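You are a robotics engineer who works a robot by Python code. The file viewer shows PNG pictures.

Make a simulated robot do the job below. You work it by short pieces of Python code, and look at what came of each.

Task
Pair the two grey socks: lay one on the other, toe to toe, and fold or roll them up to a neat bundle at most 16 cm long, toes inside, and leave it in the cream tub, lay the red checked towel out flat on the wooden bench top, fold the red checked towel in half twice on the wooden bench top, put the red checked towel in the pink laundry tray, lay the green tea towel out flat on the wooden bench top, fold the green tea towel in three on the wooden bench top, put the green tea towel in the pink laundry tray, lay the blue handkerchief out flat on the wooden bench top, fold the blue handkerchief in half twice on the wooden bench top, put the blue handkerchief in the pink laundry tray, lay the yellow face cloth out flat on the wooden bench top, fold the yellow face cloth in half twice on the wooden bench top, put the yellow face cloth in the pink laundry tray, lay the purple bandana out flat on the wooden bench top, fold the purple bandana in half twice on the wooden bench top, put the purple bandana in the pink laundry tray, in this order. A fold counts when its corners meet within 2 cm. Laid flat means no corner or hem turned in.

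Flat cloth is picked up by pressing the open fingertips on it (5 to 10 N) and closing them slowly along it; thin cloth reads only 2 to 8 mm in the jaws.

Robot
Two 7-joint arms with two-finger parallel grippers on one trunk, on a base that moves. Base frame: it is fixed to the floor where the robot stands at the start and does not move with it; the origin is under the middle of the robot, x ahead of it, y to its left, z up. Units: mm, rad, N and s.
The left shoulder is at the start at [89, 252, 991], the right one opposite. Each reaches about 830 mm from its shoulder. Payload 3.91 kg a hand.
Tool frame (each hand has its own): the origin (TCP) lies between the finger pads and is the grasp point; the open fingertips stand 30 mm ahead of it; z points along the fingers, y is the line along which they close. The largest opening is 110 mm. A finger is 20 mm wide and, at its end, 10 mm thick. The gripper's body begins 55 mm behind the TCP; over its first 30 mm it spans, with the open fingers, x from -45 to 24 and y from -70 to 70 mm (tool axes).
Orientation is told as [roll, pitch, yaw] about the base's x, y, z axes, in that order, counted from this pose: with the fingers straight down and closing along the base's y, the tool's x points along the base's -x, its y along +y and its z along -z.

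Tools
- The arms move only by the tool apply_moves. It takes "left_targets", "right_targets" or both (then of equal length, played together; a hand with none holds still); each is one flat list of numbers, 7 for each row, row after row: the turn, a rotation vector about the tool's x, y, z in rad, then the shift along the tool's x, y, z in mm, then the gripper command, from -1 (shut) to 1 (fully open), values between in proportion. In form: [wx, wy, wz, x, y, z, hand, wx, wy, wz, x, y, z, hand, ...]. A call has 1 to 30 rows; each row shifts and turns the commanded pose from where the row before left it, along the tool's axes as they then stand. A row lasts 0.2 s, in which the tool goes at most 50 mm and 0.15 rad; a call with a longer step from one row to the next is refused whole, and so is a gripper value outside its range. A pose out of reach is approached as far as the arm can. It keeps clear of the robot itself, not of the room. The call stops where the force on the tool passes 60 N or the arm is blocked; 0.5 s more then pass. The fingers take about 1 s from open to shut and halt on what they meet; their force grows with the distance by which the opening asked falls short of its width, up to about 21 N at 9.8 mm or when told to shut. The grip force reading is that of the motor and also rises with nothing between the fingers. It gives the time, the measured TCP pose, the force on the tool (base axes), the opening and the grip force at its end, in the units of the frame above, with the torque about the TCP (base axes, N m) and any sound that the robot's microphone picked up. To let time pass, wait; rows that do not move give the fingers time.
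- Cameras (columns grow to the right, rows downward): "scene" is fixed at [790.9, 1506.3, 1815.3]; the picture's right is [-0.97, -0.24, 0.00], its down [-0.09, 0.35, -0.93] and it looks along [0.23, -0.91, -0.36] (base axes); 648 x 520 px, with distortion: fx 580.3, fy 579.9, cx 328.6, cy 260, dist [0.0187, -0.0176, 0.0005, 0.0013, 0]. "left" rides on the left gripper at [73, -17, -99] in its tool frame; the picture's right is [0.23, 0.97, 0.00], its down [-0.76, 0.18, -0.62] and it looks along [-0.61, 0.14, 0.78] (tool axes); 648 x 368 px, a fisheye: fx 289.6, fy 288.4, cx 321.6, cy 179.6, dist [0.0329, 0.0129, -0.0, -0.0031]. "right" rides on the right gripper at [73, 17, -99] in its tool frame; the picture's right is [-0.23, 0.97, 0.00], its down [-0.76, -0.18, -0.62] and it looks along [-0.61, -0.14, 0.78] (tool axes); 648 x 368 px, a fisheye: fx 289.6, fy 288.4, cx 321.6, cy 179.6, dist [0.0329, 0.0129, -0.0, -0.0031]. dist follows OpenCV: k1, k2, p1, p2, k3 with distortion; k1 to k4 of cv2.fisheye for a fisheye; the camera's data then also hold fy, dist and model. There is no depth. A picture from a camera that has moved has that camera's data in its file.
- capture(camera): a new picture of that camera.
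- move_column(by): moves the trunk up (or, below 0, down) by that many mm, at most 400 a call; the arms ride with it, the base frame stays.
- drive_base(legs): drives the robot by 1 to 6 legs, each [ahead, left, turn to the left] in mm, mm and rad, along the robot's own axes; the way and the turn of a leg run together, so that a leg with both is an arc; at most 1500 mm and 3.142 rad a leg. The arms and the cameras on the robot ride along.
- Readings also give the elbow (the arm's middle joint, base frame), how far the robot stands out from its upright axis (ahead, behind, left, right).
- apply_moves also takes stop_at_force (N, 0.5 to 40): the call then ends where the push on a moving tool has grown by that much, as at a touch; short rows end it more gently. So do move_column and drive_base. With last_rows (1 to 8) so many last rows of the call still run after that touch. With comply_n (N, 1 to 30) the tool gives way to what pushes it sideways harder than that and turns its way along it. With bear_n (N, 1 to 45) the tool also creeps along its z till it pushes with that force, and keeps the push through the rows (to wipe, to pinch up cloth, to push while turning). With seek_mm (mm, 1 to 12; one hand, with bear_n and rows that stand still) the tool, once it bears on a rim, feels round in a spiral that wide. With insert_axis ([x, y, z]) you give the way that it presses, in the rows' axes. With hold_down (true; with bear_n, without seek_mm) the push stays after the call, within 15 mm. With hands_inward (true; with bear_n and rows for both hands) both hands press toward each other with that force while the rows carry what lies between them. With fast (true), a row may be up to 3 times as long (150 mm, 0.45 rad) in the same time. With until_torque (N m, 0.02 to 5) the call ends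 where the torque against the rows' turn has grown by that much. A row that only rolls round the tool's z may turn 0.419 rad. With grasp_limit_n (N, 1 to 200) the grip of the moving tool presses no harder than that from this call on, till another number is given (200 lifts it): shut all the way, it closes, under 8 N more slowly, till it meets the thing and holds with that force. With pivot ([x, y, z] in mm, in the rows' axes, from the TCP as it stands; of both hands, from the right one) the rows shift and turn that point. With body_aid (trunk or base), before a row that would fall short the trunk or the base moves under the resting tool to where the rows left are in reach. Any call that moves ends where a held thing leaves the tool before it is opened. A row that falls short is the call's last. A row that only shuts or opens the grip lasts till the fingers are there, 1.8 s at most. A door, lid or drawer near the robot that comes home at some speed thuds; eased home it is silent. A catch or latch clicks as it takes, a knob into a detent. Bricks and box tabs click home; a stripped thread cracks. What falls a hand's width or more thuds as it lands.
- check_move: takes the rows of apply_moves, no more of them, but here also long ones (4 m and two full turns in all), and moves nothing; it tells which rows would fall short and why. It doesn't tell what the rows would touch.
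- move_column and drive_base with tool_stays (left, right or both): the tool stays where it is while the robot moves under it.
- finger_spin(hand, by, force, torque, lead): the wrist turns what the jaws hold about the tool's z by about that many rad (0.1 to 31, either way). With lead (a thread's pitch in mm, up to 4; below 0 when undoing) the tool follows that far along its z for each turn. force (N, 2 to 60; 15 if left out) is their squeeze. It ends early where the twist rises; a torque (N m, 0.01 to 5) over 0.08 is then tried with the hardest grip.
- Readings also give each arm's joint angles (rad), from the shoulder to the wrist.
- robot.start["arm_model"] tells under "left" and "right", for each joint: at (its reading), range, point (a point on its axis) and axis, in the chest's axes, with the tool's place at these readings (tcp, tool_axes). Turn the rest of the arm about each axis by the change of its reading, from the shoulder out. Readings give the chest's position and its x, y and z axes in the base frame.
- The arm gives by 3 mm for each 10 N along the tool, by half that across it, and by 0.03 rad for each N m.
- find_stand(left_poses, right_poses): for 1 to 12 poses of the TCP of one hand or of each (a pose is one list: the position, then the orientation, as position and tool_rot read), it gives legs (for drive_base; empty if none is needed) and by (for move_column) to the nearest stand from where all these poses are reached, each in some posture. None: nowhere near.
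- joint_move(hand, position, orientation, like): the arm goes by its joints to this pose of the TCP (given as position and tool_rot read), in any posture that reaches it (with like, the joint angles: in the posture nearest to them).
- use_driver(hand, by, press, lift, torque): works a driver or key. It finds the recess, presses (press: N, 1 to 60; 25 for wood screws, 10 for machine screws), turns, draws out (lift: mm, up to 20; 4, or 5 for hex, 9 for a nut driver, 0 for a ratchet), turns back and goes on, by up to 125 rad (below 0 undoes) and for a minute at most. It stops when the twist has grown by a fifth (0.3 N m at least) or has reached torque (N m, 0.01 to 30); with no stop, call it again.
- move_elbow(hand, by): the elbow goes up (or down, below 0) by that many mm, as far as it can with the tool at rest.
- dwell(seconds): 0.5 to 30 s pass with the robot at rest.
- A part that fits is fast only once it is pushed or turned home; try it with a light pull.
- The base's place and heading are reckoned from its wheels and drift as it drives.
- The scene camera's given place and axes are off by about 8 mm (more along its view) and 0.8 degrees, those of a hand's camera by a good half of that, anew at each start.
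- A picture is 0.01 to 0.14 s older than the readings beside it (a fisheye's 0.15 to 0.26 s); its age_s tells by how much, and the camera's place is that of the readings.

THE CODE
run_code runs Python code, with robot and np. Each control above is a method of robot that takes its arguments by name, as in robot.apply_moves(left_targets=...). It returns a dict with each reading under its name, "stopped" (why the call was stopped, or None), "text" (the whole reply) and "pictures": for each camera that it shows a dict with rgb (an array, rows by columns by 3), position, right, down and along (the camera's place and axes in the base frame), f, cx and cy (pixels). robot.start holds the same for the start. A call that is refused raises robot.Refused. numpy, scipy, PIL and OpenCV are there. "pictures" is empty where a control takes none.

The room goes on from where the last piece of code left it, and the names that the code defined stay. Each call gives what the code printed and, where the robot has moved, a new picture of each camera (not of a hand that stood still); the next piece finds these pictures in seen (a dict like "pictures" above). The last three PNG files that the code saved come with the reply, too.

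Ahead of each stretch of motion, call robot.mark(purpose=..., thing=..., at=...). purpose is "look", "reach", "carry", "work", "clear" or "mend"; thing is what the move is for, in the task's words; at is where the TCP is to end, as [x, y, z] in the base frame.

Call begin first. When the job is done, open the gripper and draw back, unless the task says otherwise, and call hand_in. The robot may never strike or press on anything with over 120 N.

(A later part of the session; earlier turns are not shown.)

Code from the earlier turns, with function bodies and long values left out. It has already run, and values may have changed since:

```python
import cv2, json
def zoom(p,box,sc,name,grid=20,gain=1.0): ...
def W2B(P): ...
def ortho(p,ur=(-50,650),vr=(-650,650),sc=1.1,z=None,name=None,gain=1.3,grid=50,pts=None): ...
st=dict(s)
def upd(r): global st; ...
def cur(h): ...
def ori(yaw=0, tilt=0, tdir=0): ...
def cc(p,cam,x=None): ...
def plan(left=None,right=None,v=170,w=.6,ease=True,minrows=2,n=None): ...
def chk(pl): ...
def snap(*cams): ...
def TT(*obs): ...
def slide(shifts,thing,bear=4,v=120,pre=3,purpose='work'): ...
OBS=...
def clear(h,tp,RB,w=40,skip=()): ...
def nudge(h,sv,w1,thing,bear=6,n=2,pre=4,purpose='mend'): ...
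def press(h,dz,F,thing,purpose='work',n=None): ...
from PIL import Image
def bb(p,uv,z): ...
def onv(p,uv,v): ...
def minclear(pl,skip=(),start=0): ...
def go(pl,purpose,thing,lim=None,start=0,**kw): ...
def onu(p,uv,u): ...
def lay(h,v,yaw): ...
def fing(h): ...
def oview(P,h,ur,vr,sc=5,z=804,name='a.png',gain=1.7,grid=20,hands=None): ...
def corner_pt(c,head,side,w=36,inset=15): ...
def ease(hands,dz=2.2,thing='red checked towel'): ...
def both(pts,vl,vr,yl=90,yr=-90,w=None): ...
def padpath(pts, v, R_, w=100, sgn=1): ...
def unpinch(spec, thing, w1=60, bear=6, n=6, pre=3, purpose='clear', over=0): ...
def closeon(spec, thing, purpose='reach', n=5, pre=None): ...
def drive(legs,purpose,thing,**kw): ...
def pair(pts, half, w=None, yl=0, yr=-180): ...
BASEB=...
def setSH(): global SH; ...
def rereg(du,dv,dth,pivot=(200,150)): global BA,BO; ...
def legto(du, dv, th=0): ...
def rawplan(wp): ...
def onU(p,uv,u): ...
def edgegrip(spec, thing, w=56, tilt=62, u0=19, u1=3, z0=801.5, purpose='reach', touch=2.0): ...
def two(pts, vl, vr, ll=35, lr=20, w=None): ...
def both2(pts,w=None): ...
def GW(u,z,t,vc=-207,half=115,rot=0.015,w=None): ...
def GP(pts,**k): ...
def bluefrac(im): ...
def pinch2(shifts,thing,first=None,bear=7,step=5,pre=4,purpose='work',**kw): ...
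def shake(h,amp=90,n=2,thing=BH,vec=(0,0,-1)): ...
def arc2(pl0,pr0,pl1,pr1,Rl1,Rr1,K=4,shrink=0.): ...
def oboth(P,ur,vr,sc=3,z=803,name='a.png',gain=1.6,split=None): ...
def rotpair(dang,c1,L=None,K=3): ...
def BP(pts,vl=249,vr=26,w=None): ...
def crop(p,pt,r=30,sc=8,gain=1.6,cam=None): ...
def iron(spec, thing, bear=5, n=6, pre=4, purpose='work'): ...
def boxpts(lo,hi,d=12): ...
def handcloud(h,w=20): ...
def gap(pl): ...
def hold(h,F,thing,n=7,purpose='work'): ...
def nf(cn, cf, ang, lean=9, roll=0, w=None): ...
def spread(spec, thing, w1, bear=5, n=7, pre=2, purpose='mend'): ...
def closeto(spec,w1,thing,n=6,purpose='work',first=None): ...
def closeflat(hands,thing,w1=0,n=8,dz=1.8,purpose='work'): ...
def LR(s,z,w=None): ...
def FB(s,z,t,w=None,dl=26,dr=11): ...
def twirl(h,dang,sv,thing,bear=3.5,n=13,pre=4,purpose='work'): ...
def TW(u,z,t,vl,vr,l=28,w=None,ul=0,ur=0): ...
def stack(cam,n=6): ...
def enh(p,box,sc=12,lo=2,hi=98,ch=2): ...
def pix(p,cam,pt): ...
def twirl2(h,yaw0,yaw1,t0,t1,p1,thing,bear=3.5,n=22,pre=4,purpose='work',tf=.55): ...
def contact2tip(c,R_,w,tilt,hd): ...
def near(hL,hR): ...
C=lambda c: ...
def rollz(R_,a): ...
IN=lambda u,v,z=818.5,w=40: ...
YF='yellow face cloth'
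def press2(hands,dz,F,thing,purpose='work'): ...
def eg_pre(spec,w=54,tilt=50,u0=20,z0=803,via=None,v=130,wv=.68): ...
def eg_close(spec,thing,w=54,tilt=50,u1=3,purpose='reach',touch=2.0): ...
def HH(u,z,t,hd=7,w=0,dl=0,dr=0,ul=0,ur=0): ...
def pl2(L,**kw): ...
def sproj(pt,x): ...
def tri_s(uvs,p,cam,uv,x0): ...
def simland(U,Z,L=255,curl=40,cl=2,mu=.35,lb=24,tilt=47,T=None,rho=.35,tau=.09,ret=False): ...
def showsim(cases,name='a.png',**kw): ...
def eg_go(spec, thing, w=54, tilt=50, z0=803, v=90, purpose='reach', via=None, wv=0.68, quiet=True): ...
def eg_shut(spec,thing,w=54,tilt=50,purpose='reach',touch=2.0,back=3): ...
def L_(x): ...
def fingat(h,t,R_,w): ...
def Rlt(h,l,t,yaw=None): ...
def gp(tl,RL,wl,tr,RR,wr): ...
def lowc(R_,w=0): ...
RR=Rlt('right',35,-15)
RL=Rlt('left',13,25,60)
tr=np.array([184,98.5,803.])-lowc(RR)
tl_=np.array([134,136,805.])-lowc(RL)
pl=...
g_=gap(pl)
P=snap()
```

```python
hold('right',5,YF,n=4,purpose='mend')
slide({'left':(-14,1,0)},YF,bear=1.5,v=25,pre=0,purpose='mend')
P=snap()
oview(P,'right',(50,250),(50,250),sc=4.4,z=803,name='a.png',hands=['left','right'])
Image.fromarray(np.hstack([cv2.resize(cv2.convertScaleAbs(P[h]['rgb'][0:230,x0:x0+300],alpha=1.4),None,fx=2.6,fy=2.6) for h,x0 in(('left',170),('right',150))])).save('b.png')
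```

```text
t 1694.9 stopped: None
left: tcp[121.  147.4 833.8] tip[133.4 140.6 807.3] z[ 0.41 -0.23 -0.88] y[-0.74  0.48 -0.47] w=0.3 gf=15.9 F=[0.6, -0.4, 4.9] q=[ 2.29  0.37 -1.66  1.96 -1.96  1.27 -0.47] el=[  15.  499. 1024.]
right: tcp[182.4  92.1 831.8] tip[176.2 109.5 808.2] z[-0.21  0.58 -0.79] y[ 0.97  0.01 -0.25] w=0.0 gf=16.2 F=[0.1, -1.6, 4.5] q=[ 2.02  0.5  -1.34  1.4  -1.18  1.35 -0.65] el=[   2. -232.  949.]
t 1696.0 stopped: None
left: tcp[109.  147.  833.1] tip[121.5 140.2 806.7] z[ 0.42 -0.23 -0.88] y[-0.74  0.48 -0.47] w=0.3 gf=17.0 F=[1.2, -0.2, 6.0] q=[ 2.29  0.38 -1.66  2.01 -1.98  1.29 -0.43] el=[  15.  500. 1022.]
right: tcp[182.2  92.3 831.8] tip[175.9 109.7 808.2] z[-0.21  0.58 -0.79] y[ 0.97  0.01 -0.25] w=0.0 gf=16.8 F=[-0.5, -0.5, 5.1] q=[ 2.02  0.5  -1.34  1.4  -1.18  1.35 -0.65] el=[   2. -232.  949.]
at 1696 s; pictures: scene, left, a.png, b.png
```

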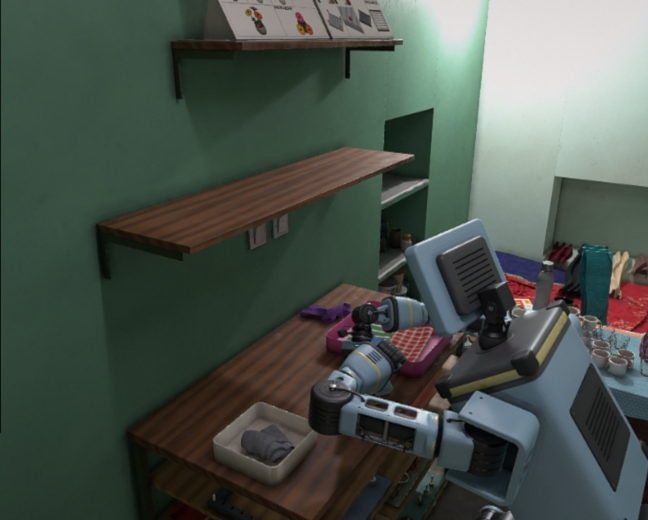

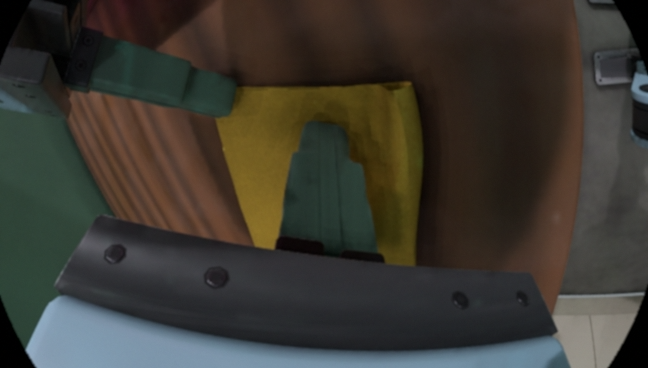

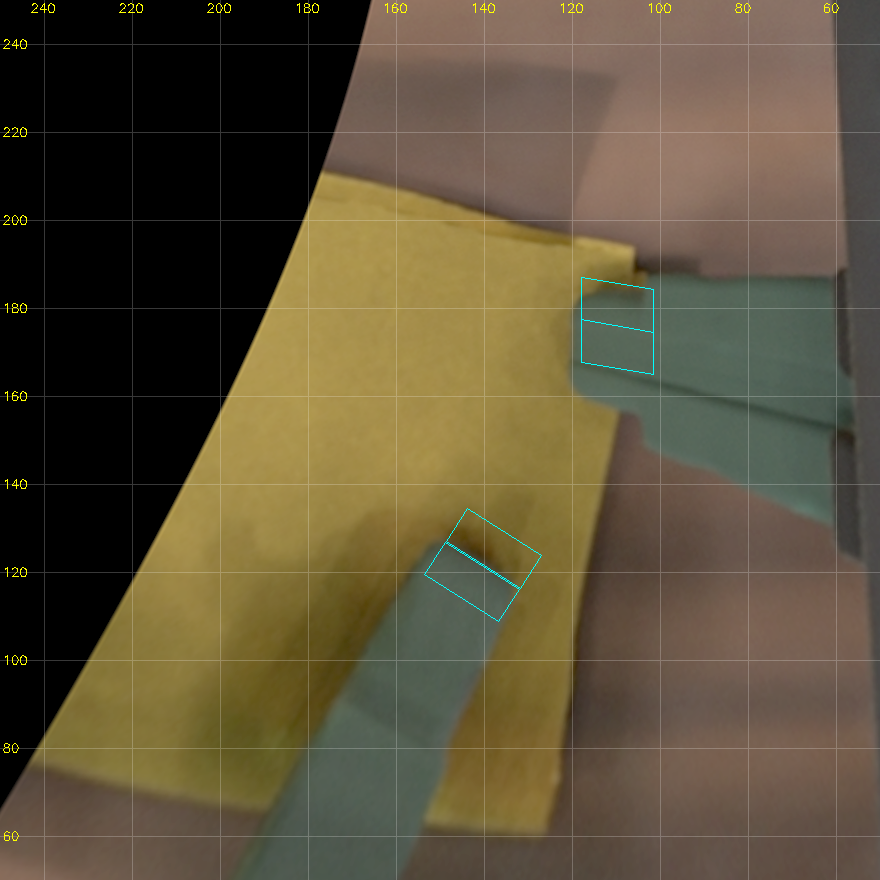

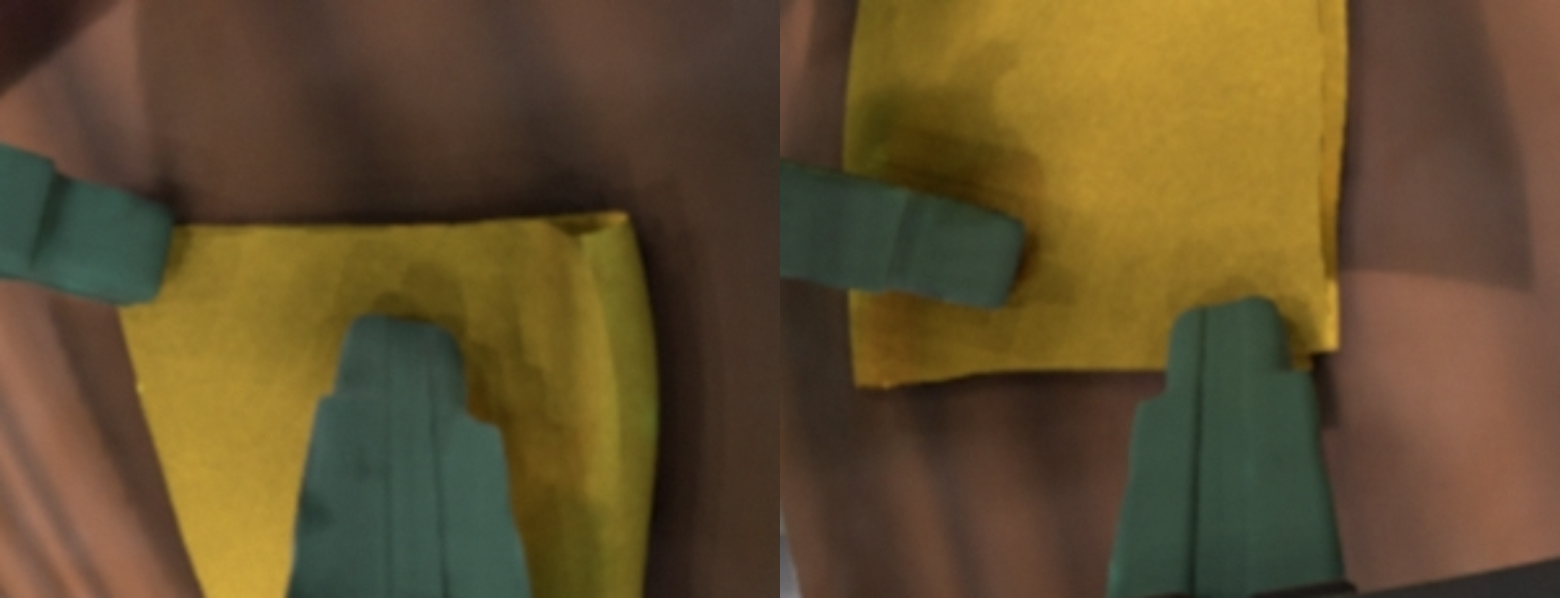

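```python
pL=stack('left',6);pR=stack('right',4)
for q in(pL,pR): q['rgb']=q['rgb'].astype(np.uint8)
zoom(pL,(340,65,440,145),11,'a.png',gain=2.2,grid=10)
pc=cc(pL,'left');print(W2B(pL['position']).round())
for uv in [(411,82),(409,86),(394,90),(384,86),(375,85),(418,110),(422,140)]: print(uv,onv(pc,uv,122),onv(pc,uv,125),L_(bb(pc,uv,803)))
for uv in [(179,149),(192,150),(215,143)]:print(uv,onv(cc(pR,'right'),uv,122),onv(cc(pR,'right'),uv,125))
print(TT((pL,'left',(409,86)),(pR,'right',(179,149))),TT((pL,'left',(394,90)),(pR,'right',(179,149))),TT((pL,'left',(394,90)),(pR,'right',(192,150))))
```

```text
[ 42. 101. 927.]
(411, 82) [ 77. 122. 791.] [ 81. 125. 774.] [74, 120, 803]
(409, 86) [ 76. 122. 800.] [ 80. 125. 784.] [75, 121, 803]
(394, 90) [ 81. 122. 804.] [ 86. 125. 788.] [82, 122, 803]
(384, 86) [ 90. 122. 790.] [ 96. 125. 773.] [86, 120, 803]
(375, 85) [ 97. 122. 783.] [104. 125. 764.] [89, 119, 803]
(418, 110) [ 64. 122. 840.] [ 67. 125. 829.] [73, 132, 803]
(422, 140) [ 59. 122. 864.] [ 61. 125. 856.] [74, 146, 803]
(179, 149) [ 79. 122. 819.] [ 63. 125. 805.]
(192, 150) [ 73. 122. 802.] [ 57. 125. 787.]
(215, 143) [ 96. 122. 801.] [ 82. 125. 786.]
(array([ 72., 121., 813.]), [1.8, 1.8]) (array([ 77., 121., 817.]), [1.4, 1.4]) (array([ 80., 121., 808.]), [0.2, 0.2])
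at 1696 s; pictures: a.png
```

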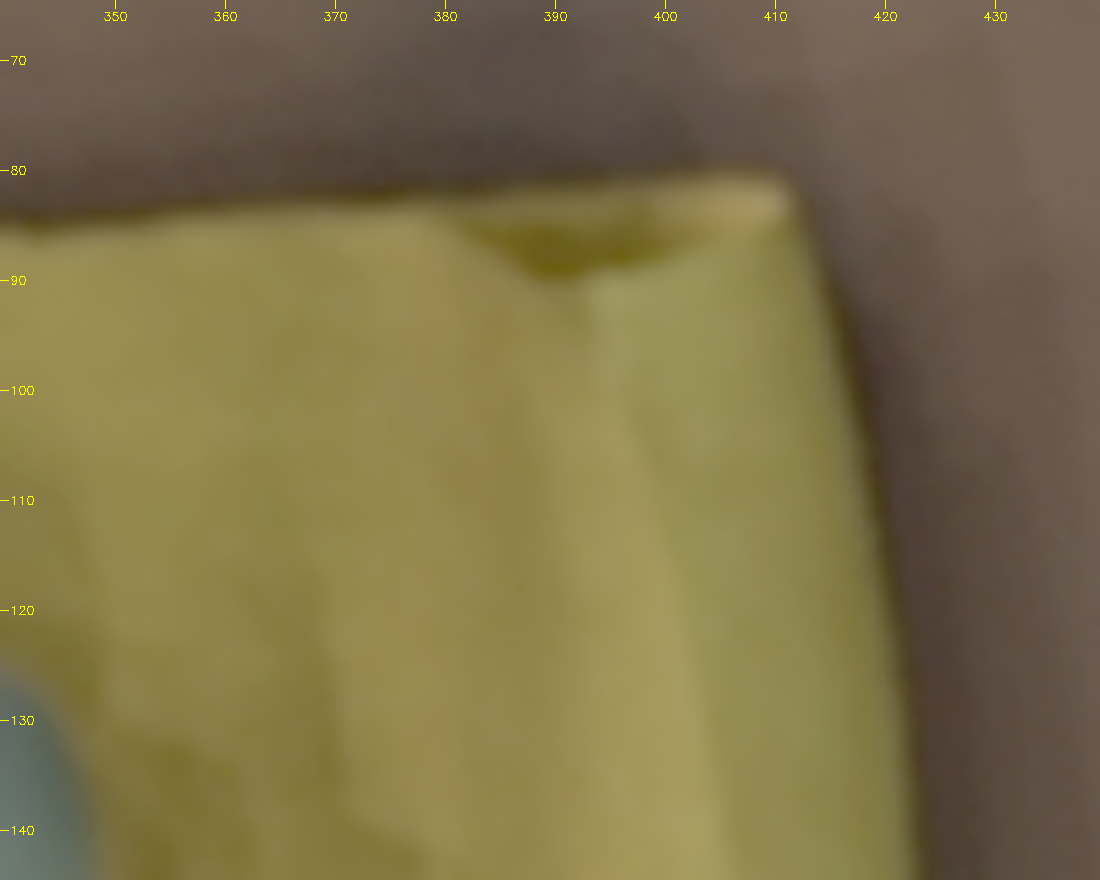

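```python
RL=cur('left')[1]
pl=plan(left=[((120,139,811.5),RL,0),((98,140,812),RL,0),((82,142,809),RL,0)],v=45)
go(pl,'mend',YF,quiet=True)
press('left',5,4,YF,purpose='mend',n=2)
P=snap()
oview(P,'right',(40,240),(50,250),sc=4.4,z=803,name='a.png',hands=['left','right'])
Image.fromarray(np.hstack([cv2.resize(cv2.convertScaleAbs(P[h]['rgb'][0:260,x0:x0+300],alpha=1.4),None,fx=2.6,fy=2.6) for h,x0 in(('left',150),('right',130))])).save('b.png')
```

```text
{'l.reach': 389, 'l.bench': 49, 'l.ftip': 2.9}
t 1698.7 stopped: stopped in row 2 (left hand): the force on the tool changed by as much as was asked; the commanded pose now lies on the row's line, as far along as the tool got
left: tcp[ 68.2 150.2 834.3] tip[ 80.5 143.5 807.8] z[ 0.41 -0.23 -0.88] y[-0.74  0.48 -0.47] w=0.3 gf=16.2 F=[1.6, 0.1, 2.8] q=[ 2.29  0.38 -1.65  2.14 -1.99  1.35 -0.32] el=[  16.  500. 1026.]
right: tcp[182.   92.4 831.7] tip[175.7 109.8 808.1] z[-0.21  0.58 -0.79] y[ 0.97  0.01 -0.25] w=0.0 gf=16.4 F=[-0.4, -0.7, 4.6] q=[ 2.02  0.5  -1.33  1.4  -1.18  1.35 -0.65] el=[   2. -232.  949.]
at 1699 s; pictures: scene, left, a.png, b.png
```

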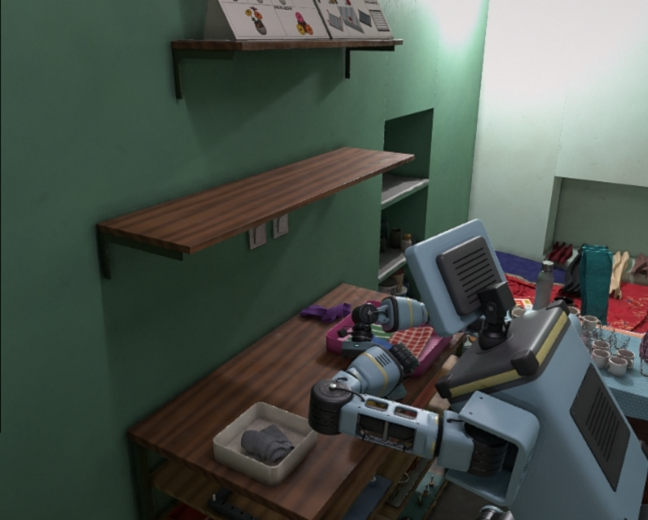

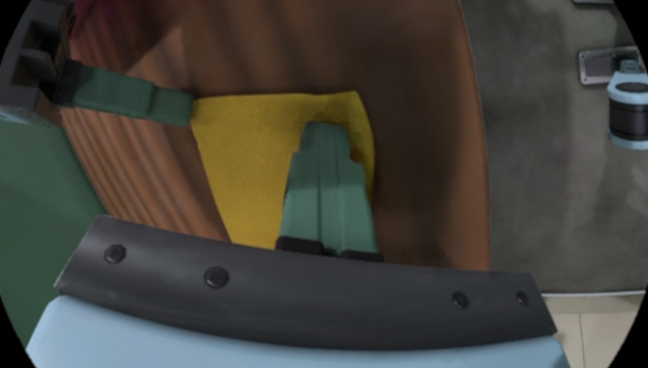

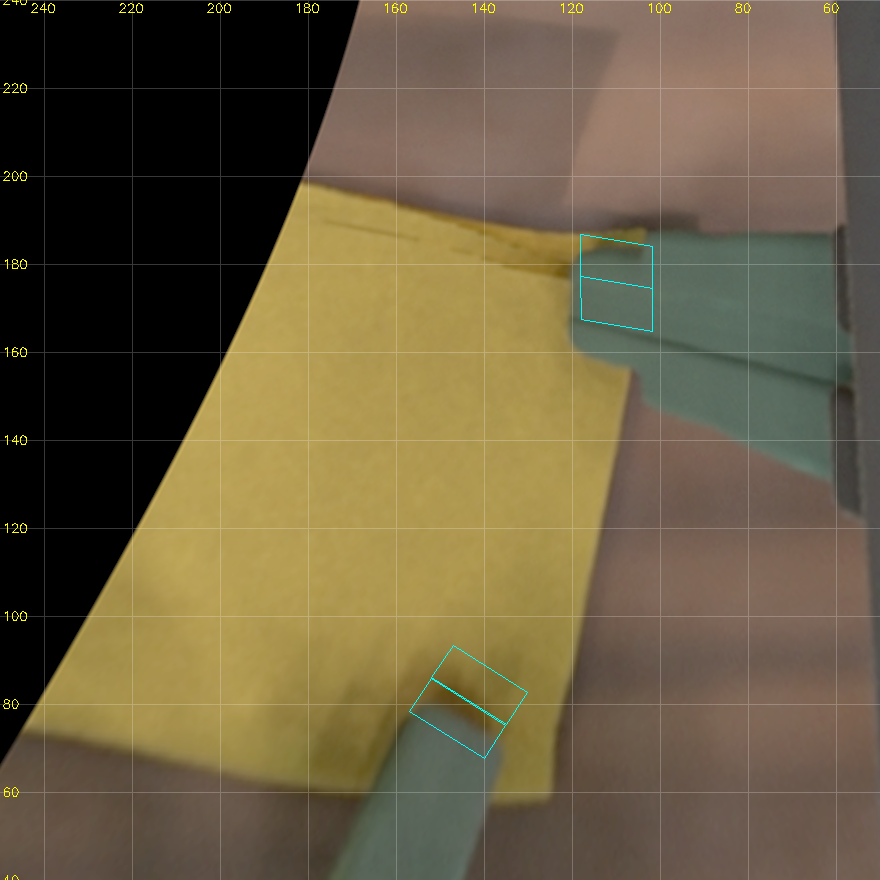

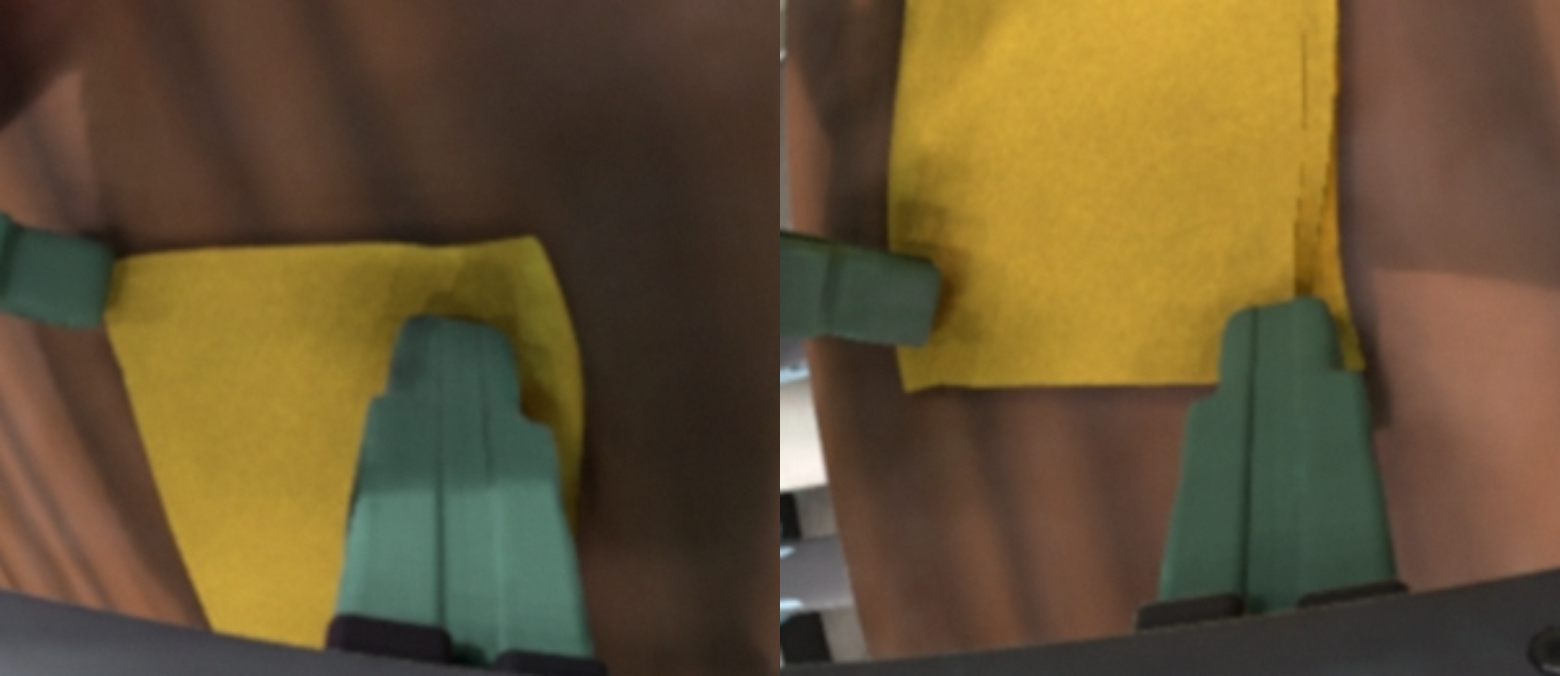

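```python
RL=cur('left')[1];RR=cur('right')[1]
pl=plan(left=[((80,146,826),RL,0),((110,185,856),ori(25,10,-20),40),((156,192,866),ori(-10,0,0),66)],right=[((178,104,826),RR,0),((178,60,862),Rlt('right',30,-5),20),((150,10,895),ori(-90,24,60),44)],v=130,w=.7)
g_=gap(pl);print(g_);assert min(g_)>12
go(pl,'clear',YF)
upd(robot.dwell(seconds=1.0))
p=stack('left',5);p['rgb']=p['rgb'].astype(np.uint8);P={'left':p}
Image.fromarray(cv2.resize(cv2.convertScaleAbs(P['left']['rgb'][0:230,140:520],alpha=1.5),None,fx=3,fy=3,interpolation=cv2.INTER_CUBIC)).save('a.png')
oview(P,'left',(40,260),(70,290),sc=4,z=805,name='b.png',hands=['left'])
```

```text
[57, 61, 61, 64, 67, 63, 60, 60, 63, 69, 73, 74]
{'l.reach': 507, 'l.bench': 58, 'l.ftip': 9.4, 'r.bench': 38, 'r.reach': 525, 'r.ftip': 6.3, 'r.trayL': 34}
rows 12
t 1702.0 stopped: None
left: tcp[154.5 190.7 894.6] tip[154.4 190.7 864.6] z[-0. -0. -1.] y[ 0.17  0.98 -0.  ] w=65.9 gf=0.0 F=[-0.6, 0.6, 1.3] q=[ 2.37  0.28 -1.56  1.48 -1.41  1.65 -2.11] el=[  21.  465. 1057.]
right: tcp[143.4  -0.3 918.8] tip[149.5  10.3 891.4] z[ 0.2   0.35 -0.91] y[ 0.98 -0.04  0.2 ] w=44.2 gf=0.0 F=[-0.3, -0.7, 1.2] q=[ 2.23  0.82 -1.33  1.92 -1.48  1.4  -0.45] el=[ -52. -324. 1014.]
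at 1703 s; pictures: scene, right, left, a.png, b.png
```

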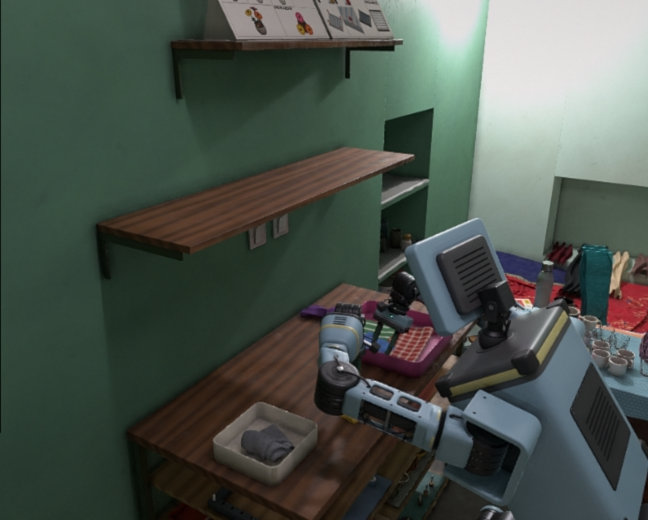

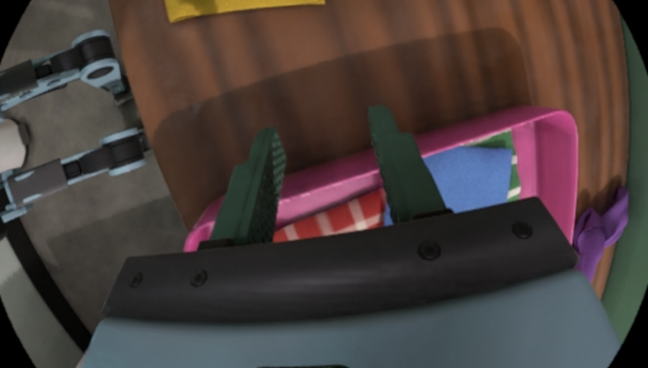

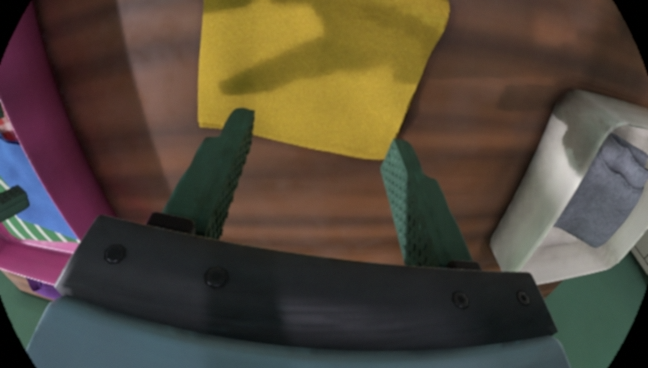

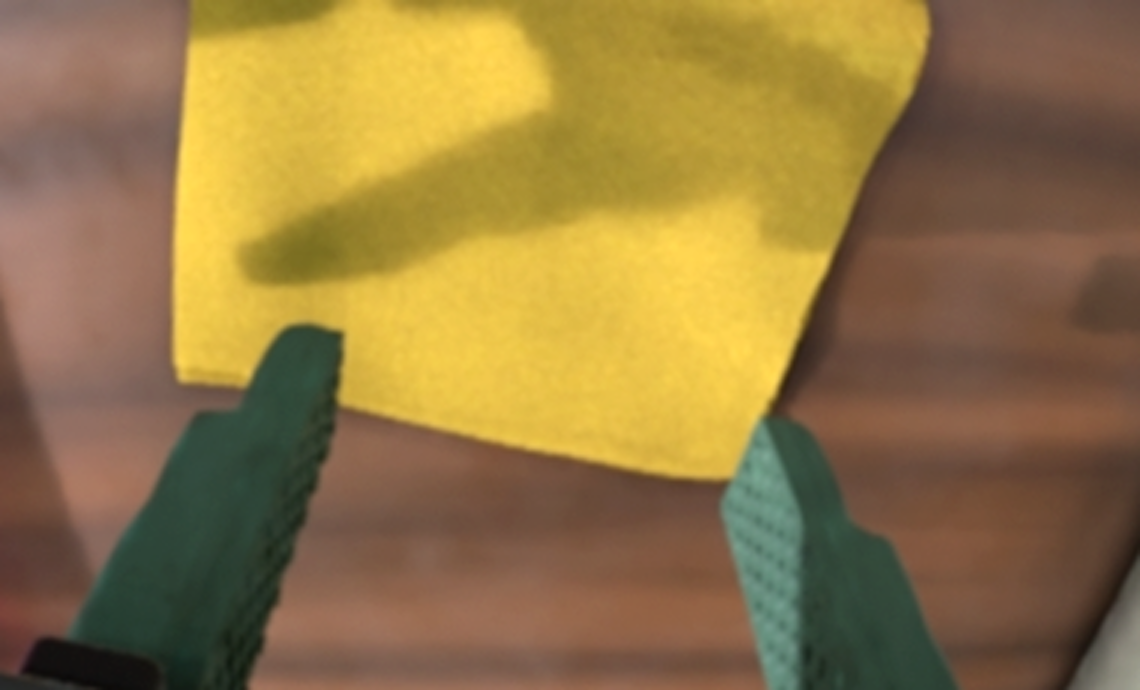

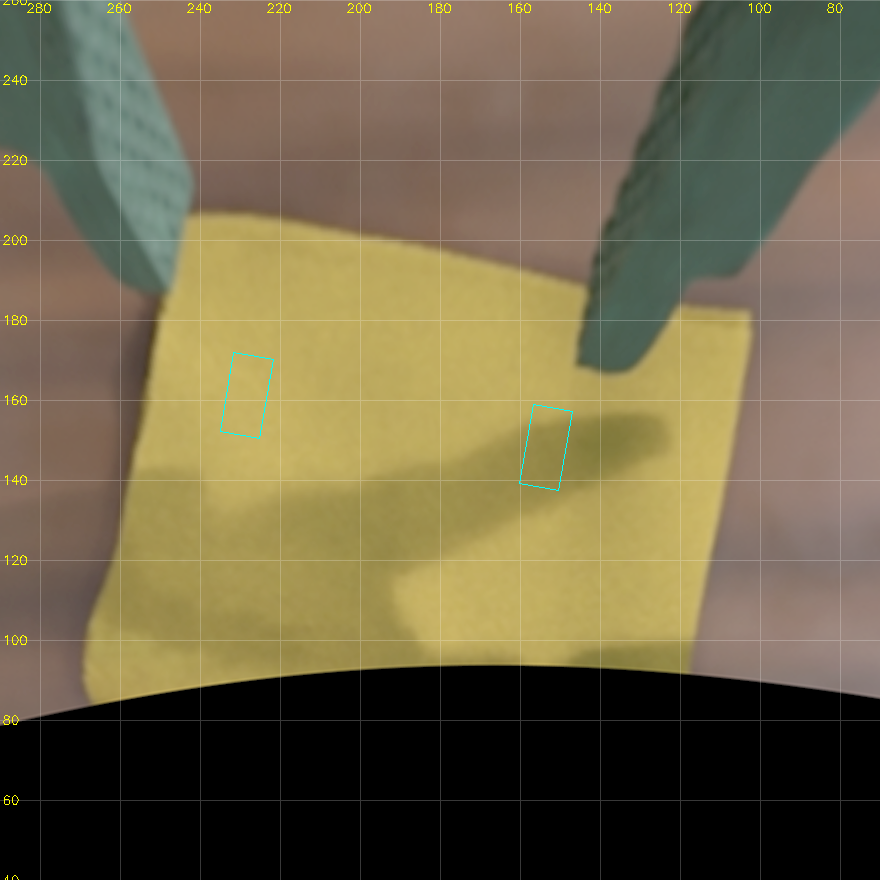

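```python
pS=stack('scene',8);pS['rgb']=pS['rgb'].astype(np.uint8)
Image.fromarray(ortho(cc(pS,'scene'),(0,620),(-480,40),1.7,z=812,gain=1.5,grid=50)).save('a.png')
zoom(pS,(290,285,470,385),6,'b.png',gain=1.5,grid=10)
print(OBS if 'OBS' in globals() else None); print(BASEB,st['robot x, y, heading'],st.get('stands out'))
print([k for k in st])
```

```text
{'tub': ((130, 349, 0), (333, 552, 869)), 'bench': ((10, -590, 0), (612, 590, 801)), 'wall': ((608, -2000, 0), (900, 2000, 3000)), 'shelf': ((311, -700, 1370), (620, 700, 1410)), 'trayL': ((25, -48, 0), (384, -36, 859)), 'trayR': ((25, -380, 0), (384, -366, 859)), 'trayN': ((22, -380, 0), (34, -40, 859)), 'trayF': ((376, -380, 0), (392, -40, 859))}
[-281.74720303  150.59931468    0.        ] [559.6, 236.1, -0.204] [595.0, 320.0, 377.0, 546.0]
['stopped', 'text', 'time_s', 'left_position', 'left_tool_rot', 'left_contact_force', 'left_ft_torque', 'left_width', 'left_gripper_force', 'left_joint angles', 'left_elbow', 'right_position', 'right_tool_rot', 'right_contact_force', 'right_ft_torque', 'right_width', 'right_gripper_force', 'right_joint angles', 'right_elbow', 'trunk travel left (down, up)', 'robot x, y, heading', 'stands out', 'chest position', 'chest axes', 'pictures', 'arm_model', "left joints allow a turn about the tool's z of", "right joints allow a turn about the tool's z of", 'left_mean force', 'right_mean force', 'left hand out of reach, approached as far as the arm can', 'stopped in row 6 (right hand)', 'stopped in row 2 (right hand)', 'stopped in row 3 (right hand)', 'the left wrist leant on something, up to 21 N', 'stopped in row 9 (left hand)', 'the left wrist leant on something, up to 4 N', 'stopped in row 3 (left hand)', 'right_still pressing with', 'left_still pressing with', 'stopped in row 4 (right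 hand)', 'stopped in row 2 (left hand)']
at 1703 s; pictures: a.png, b.png
```

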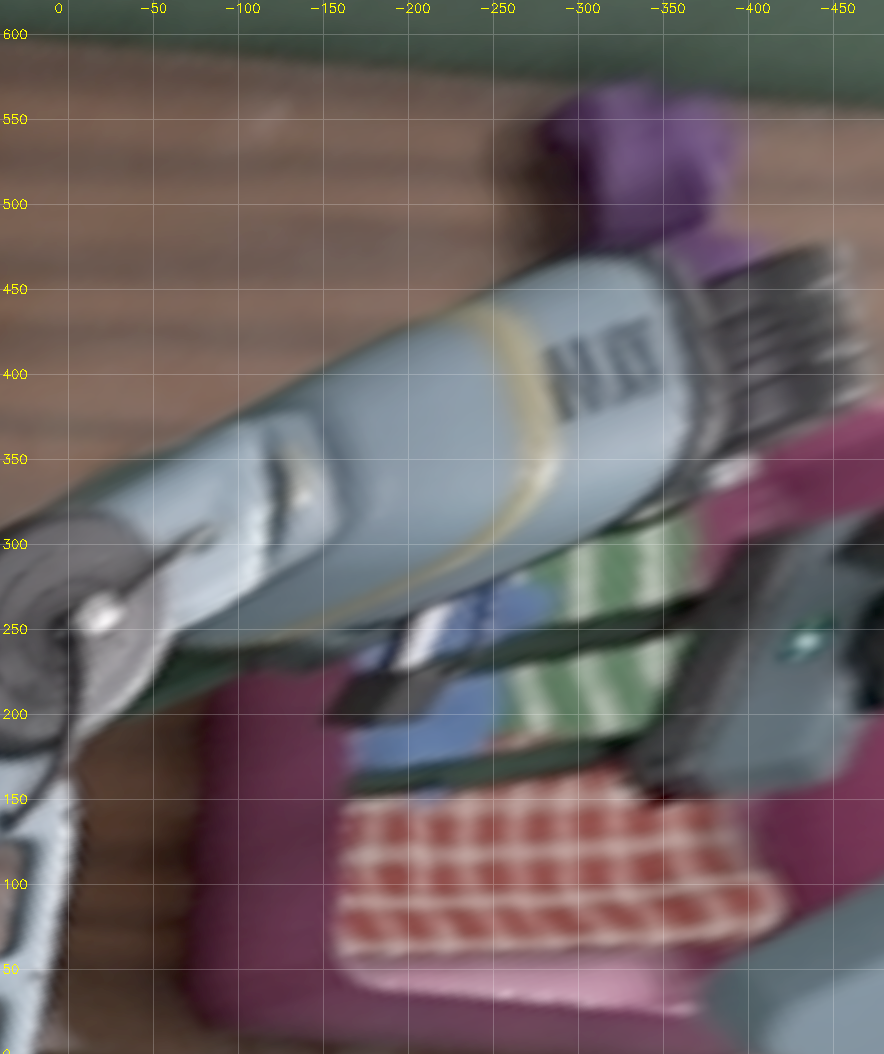

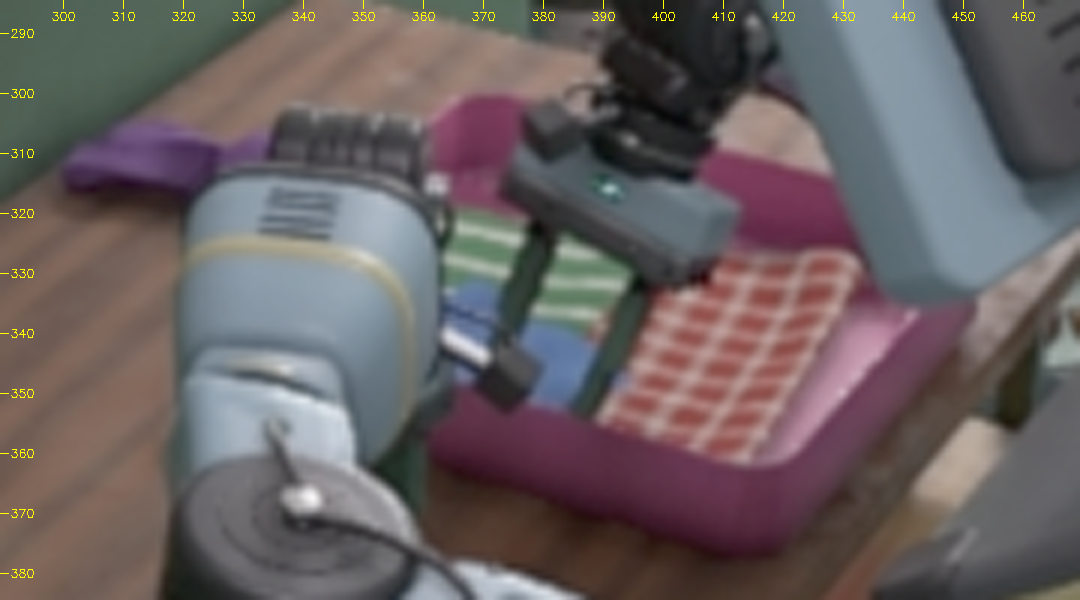

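```python
R0_=ori(-10,0,0)
pl=plan(left=[((137,176,832),R0_,68),((134,173,810),R0_,68)],v=110)
g_=gap(pl);print(g_);assert min(g_)>15
go(pl,'reach',YF,quiet=True)
pt=plan(left=[((100,172,805),ori(40,0,0),68),((66,170,805),ori(90,0,0),68)]);print(gap(pt),minclear(pt),chk(pt));assert min(gap(pt))>12
press('left',8,3,YF,n=2)
twirl('left',100,(-68,-3,0),YF,bear=6,n=14,pre=2,purpose='carry')
p=stack('left',4);p['rgb']=p['rgb'].astype(np.uint8);P={'left':p}
Image.fromarray(cv2.resize(cv2.convertScaleAbs(P['left']['rgb'][0:260,140:560],alpha=1.5),None,fx=2.8,fy=2.8,interpolation=cv2.INTER_CUBIC)).save('a.png')
oview(P,'left',(-50,170),(60,280),sc=4,z=805,name='b.png',hands=['left'])
```

```text
[71, 69, 68, 66, 65]
{'l.reach': 503, 'l.ftip': 9.0}
[66, 65, 65, 64, 64, 64, 63, 60, 57, 54, 49, 46, 47, 50, 54, 58, 58] {('left', 'reach'): 487, ('left', 'ftip'): 4.0} every row is in reach
t 1705.7 stopped: None
left: tcp[134.9 172.4 833.6] tip[135.  172.5 803.6] z[ 0.  0. -1.] y[0.18 0.98 0.  ] w=67.6 gf=0.0 F=[0.2, 0.1, 1.8] q=[ 2.3   0.26 -1.6   1.58 -1.48  1.57 -2.01] el=[  27.  462. 1022.]
right: tcp[143.3  -0.3 918.8] tip[149.3  10.3 891.4] z[ 0.2   0.35 -0.91] y[ 0.98 -0.04  0.2 ] w=44.2 gf=0.0 F=[0.2, -0.7, -0.1] q=[ 2.26  0.82 -1.32  1.92 -1.47  1.41 -0.44] el=[ -52. -323. 1011.]
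t 1709.2 stopped: None
left: tcp[ 68.7 171.2 832.2] tip[ 68.6 171.3 802.2] z[-0.  0. -1.] y[-1.    0.01  0.  ] w=67.6 gf=0.1 F=[0.4, -0.4, 5.1] q=[ 2.33  0.3  -1.61  1.83 -1.45  1.54 -0.06] el=[  20.  476. 1031.]
right: tcp[143.3  -0.3 918.7] tip[149.3  10.3 891.3] z[ 0.2   0.35 -0.91] y[ 0.98 -0.04  0.2 ] w=44.2 gf=0.1 F=[-0.9, 0.0, 1.1] q=[ 2.26  0.82 -1.32  1.92 -1.47  1.41 -0.44] el=[ -52. -323. 1011.]
at 1709 s; pictures: scene, left, a.png, b.png
```

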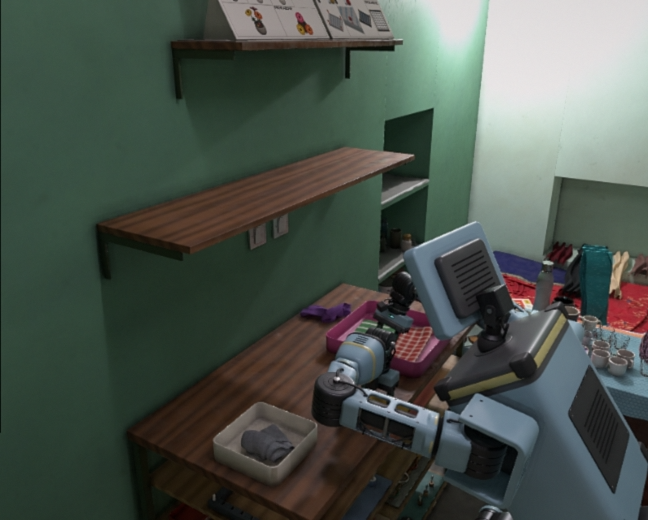

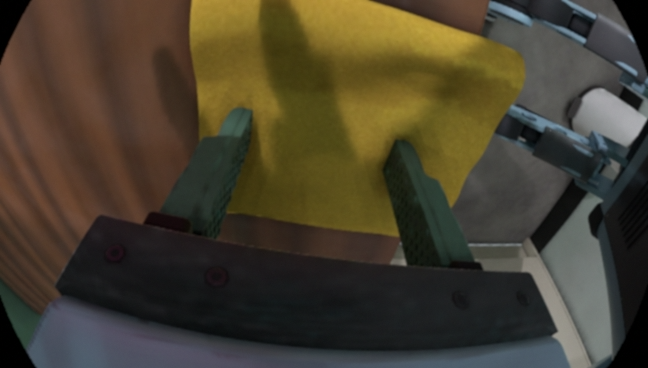

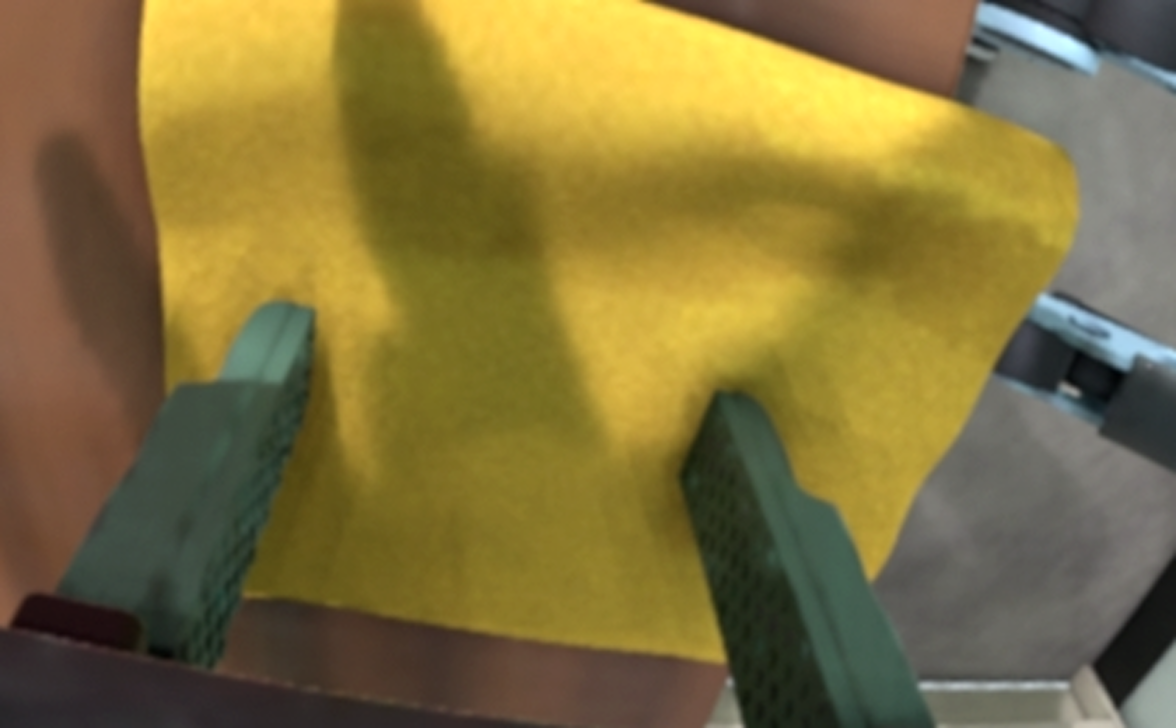

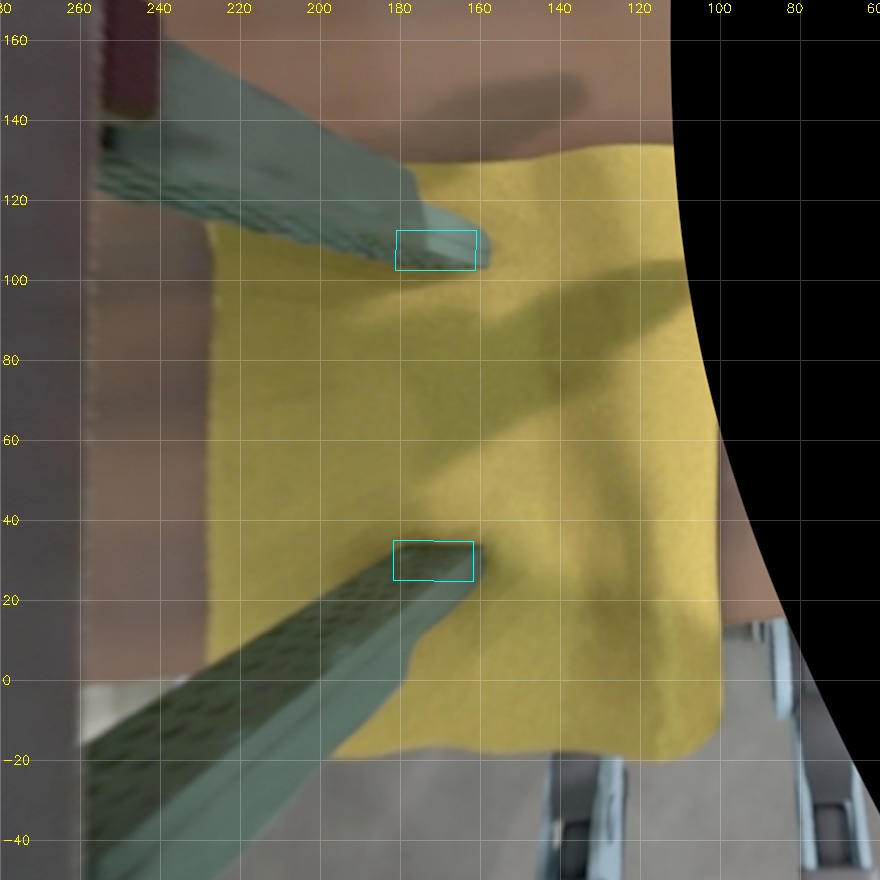

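```python
for u,z,t in((200,824,28),(190,824,26),(180,824,24),(200,824,32)):
  for vc in(-250,-270):
    a,b=TW(u,z,t,vc+40,vc-40,l=29.5,w=0)
    print(u,t,vc,{k:v for k,v in clear('left',np.array(a[0]),a[1],20).items() if k!='reach'},{k:v for k,v in clear('right',np.array(b[0]),b[1],20).items() if k!='reach'})
pl=plan(left=[((69,172,826),None,68),((110,222,876),ori(90,18,-55),56)],v=170);g_=gap(pl);assert min(g_)>15,g_
go(pl,'clear',YF,quiet=True)
drive([legto(-222,0)],'reach',YF)
W_=[TW(-25,866,35,226,84,l=26,w=52),TW(-28,818,48,213,118,l=28,w=50)]
pl=pl2(W_,v=130,w=.7);g_=gap(pl);print(g_);assert min(g_)>12
go(pl,'reach',YF,lim=dict(ftip=-40))
P=snap()
oboth(P,(-60,160),(60,280),sc=4,z=803)
Image.fromarray(np.hstack([cv2.resize(P[h]['rgb'][0:240,170:470],None,fx=2.6,fy=2.6) for h in('left','right')])).save('b.png')
```

```text
200 28 -250 {'bench': 36, 'trayL': 55, 'ftip': 9.3} {'bench': 36, 'trayR': -5, 'ftip': 9.3}
200 28 -270 {'bench': 36, 'ftip': 9.3} {'bench': 36, 'trayR': -4, 'ftip': 9.3}
190 26 -250 {'bench': 39, 'trayL': 57, 'trayN': 55, 'ftip': 9.8} {'bench': 39, 'trayR': -5, 'trayN': 55, 'ftip': 9.8}
190 26 -270 {'bench': 39, 'trayN': 55, 'ftip': 9.8} {'bench': 39, 'trayR': -4, 'trayN': 55, 'ftip': 9.8}
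180 24 -250 {'bench': 42, 'trayN': 49, 'ftip': 10.4} {'bench': 42, 'trayR': -5, 'trayN': 49, 'ftip': 10.4}
180 24 -270 {'bench': 42, 'trayN': 49, 'ftip': 10.4} {'bench': 42, 'trayR': -4, 'trayN': 49, 'ftip': 10.4}
200 32 -250 {'bench': 30, 'trayL': 52, 'trayN': 53, 'ftip': 8.2} {'bench': 30, 'trayR': -5, 'trayN': 53, 'ftip': 8.2}
200 32 -270 {'bench': 30, 'trayN': 53, 'ftip': 8.2} {'bench': 30, 'trayR': -4, 'trayN': 53, 'ftip': 8.2}
{'l.reach': 435, 'l.ftip': 11.9}
base offset [-223.7    1.7] heading 0.0 dz -2
t 1712.7 stopped: None
left: tcp[-12.4 227.3 900.8] tip[ -7.  219.8 872.3] z[ 0.18 -0.25 -0.95] y[-0.98 -0.03 -0.18] w=56.2 gf=0.1 F=[0.0, -0.7, -0.2] q=[ 2.35  0.61 -1.46  1.98 -1.51  1.42 -0.18] el=[-129.  569. 1032.]
right: tcp[ 28.6  -3.5 920.1] tip[ 34.7   7.1 892.7] z[ 0.2   0.35 -0.91] y[ 0.98 -0.04  0.2 ] w=44.2 gf=0.0 F=[0.1, -0.7, 0.2] q=[ 2.26  0.82 -1.32  1.92 -1.47  1.41 -0.44] el=[-166. -324. 1010.]
[97, 90, 81, 73, 65, 49, 35, 31]
{'l.reach': 389, 'l.ftip': -12.2, 'r.reach': 406, 'r.ftip': -12.2, 'r.trayN': 53, 'r.trayL': 51}
rows 8
t 1715.4 stopped: None
left: tcp[-47.7 228.2 835.7] tip[-28.1 214.1 817.8] z[ 0.65 -0.47 -0.6 ] y[-0.67  0.   -0.74] w=50.1 gf=0.0 F=[0.2, -0.7, -0.7] q=[ 2.06  0.82 -1.59  2.49 -2.59  1.16  0.06] el=[-171.  624.  954.]
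right: tcp[-47.8 105.2 834.9] tip[-28.1 119.3 817.2] z[ 0.66  0.47 -0.59] y[ 0.67 -0.    0.74] w=50.4 gf=0.1 F=[-0.2, 0.1, 0.2] q=[ 2.    0.7  -1.54  2.46 -2.62  1.26  0.09] el=[-145. -296.  935.]
at 1715 s; pictures: scene, right, left, a.png, b.png
```

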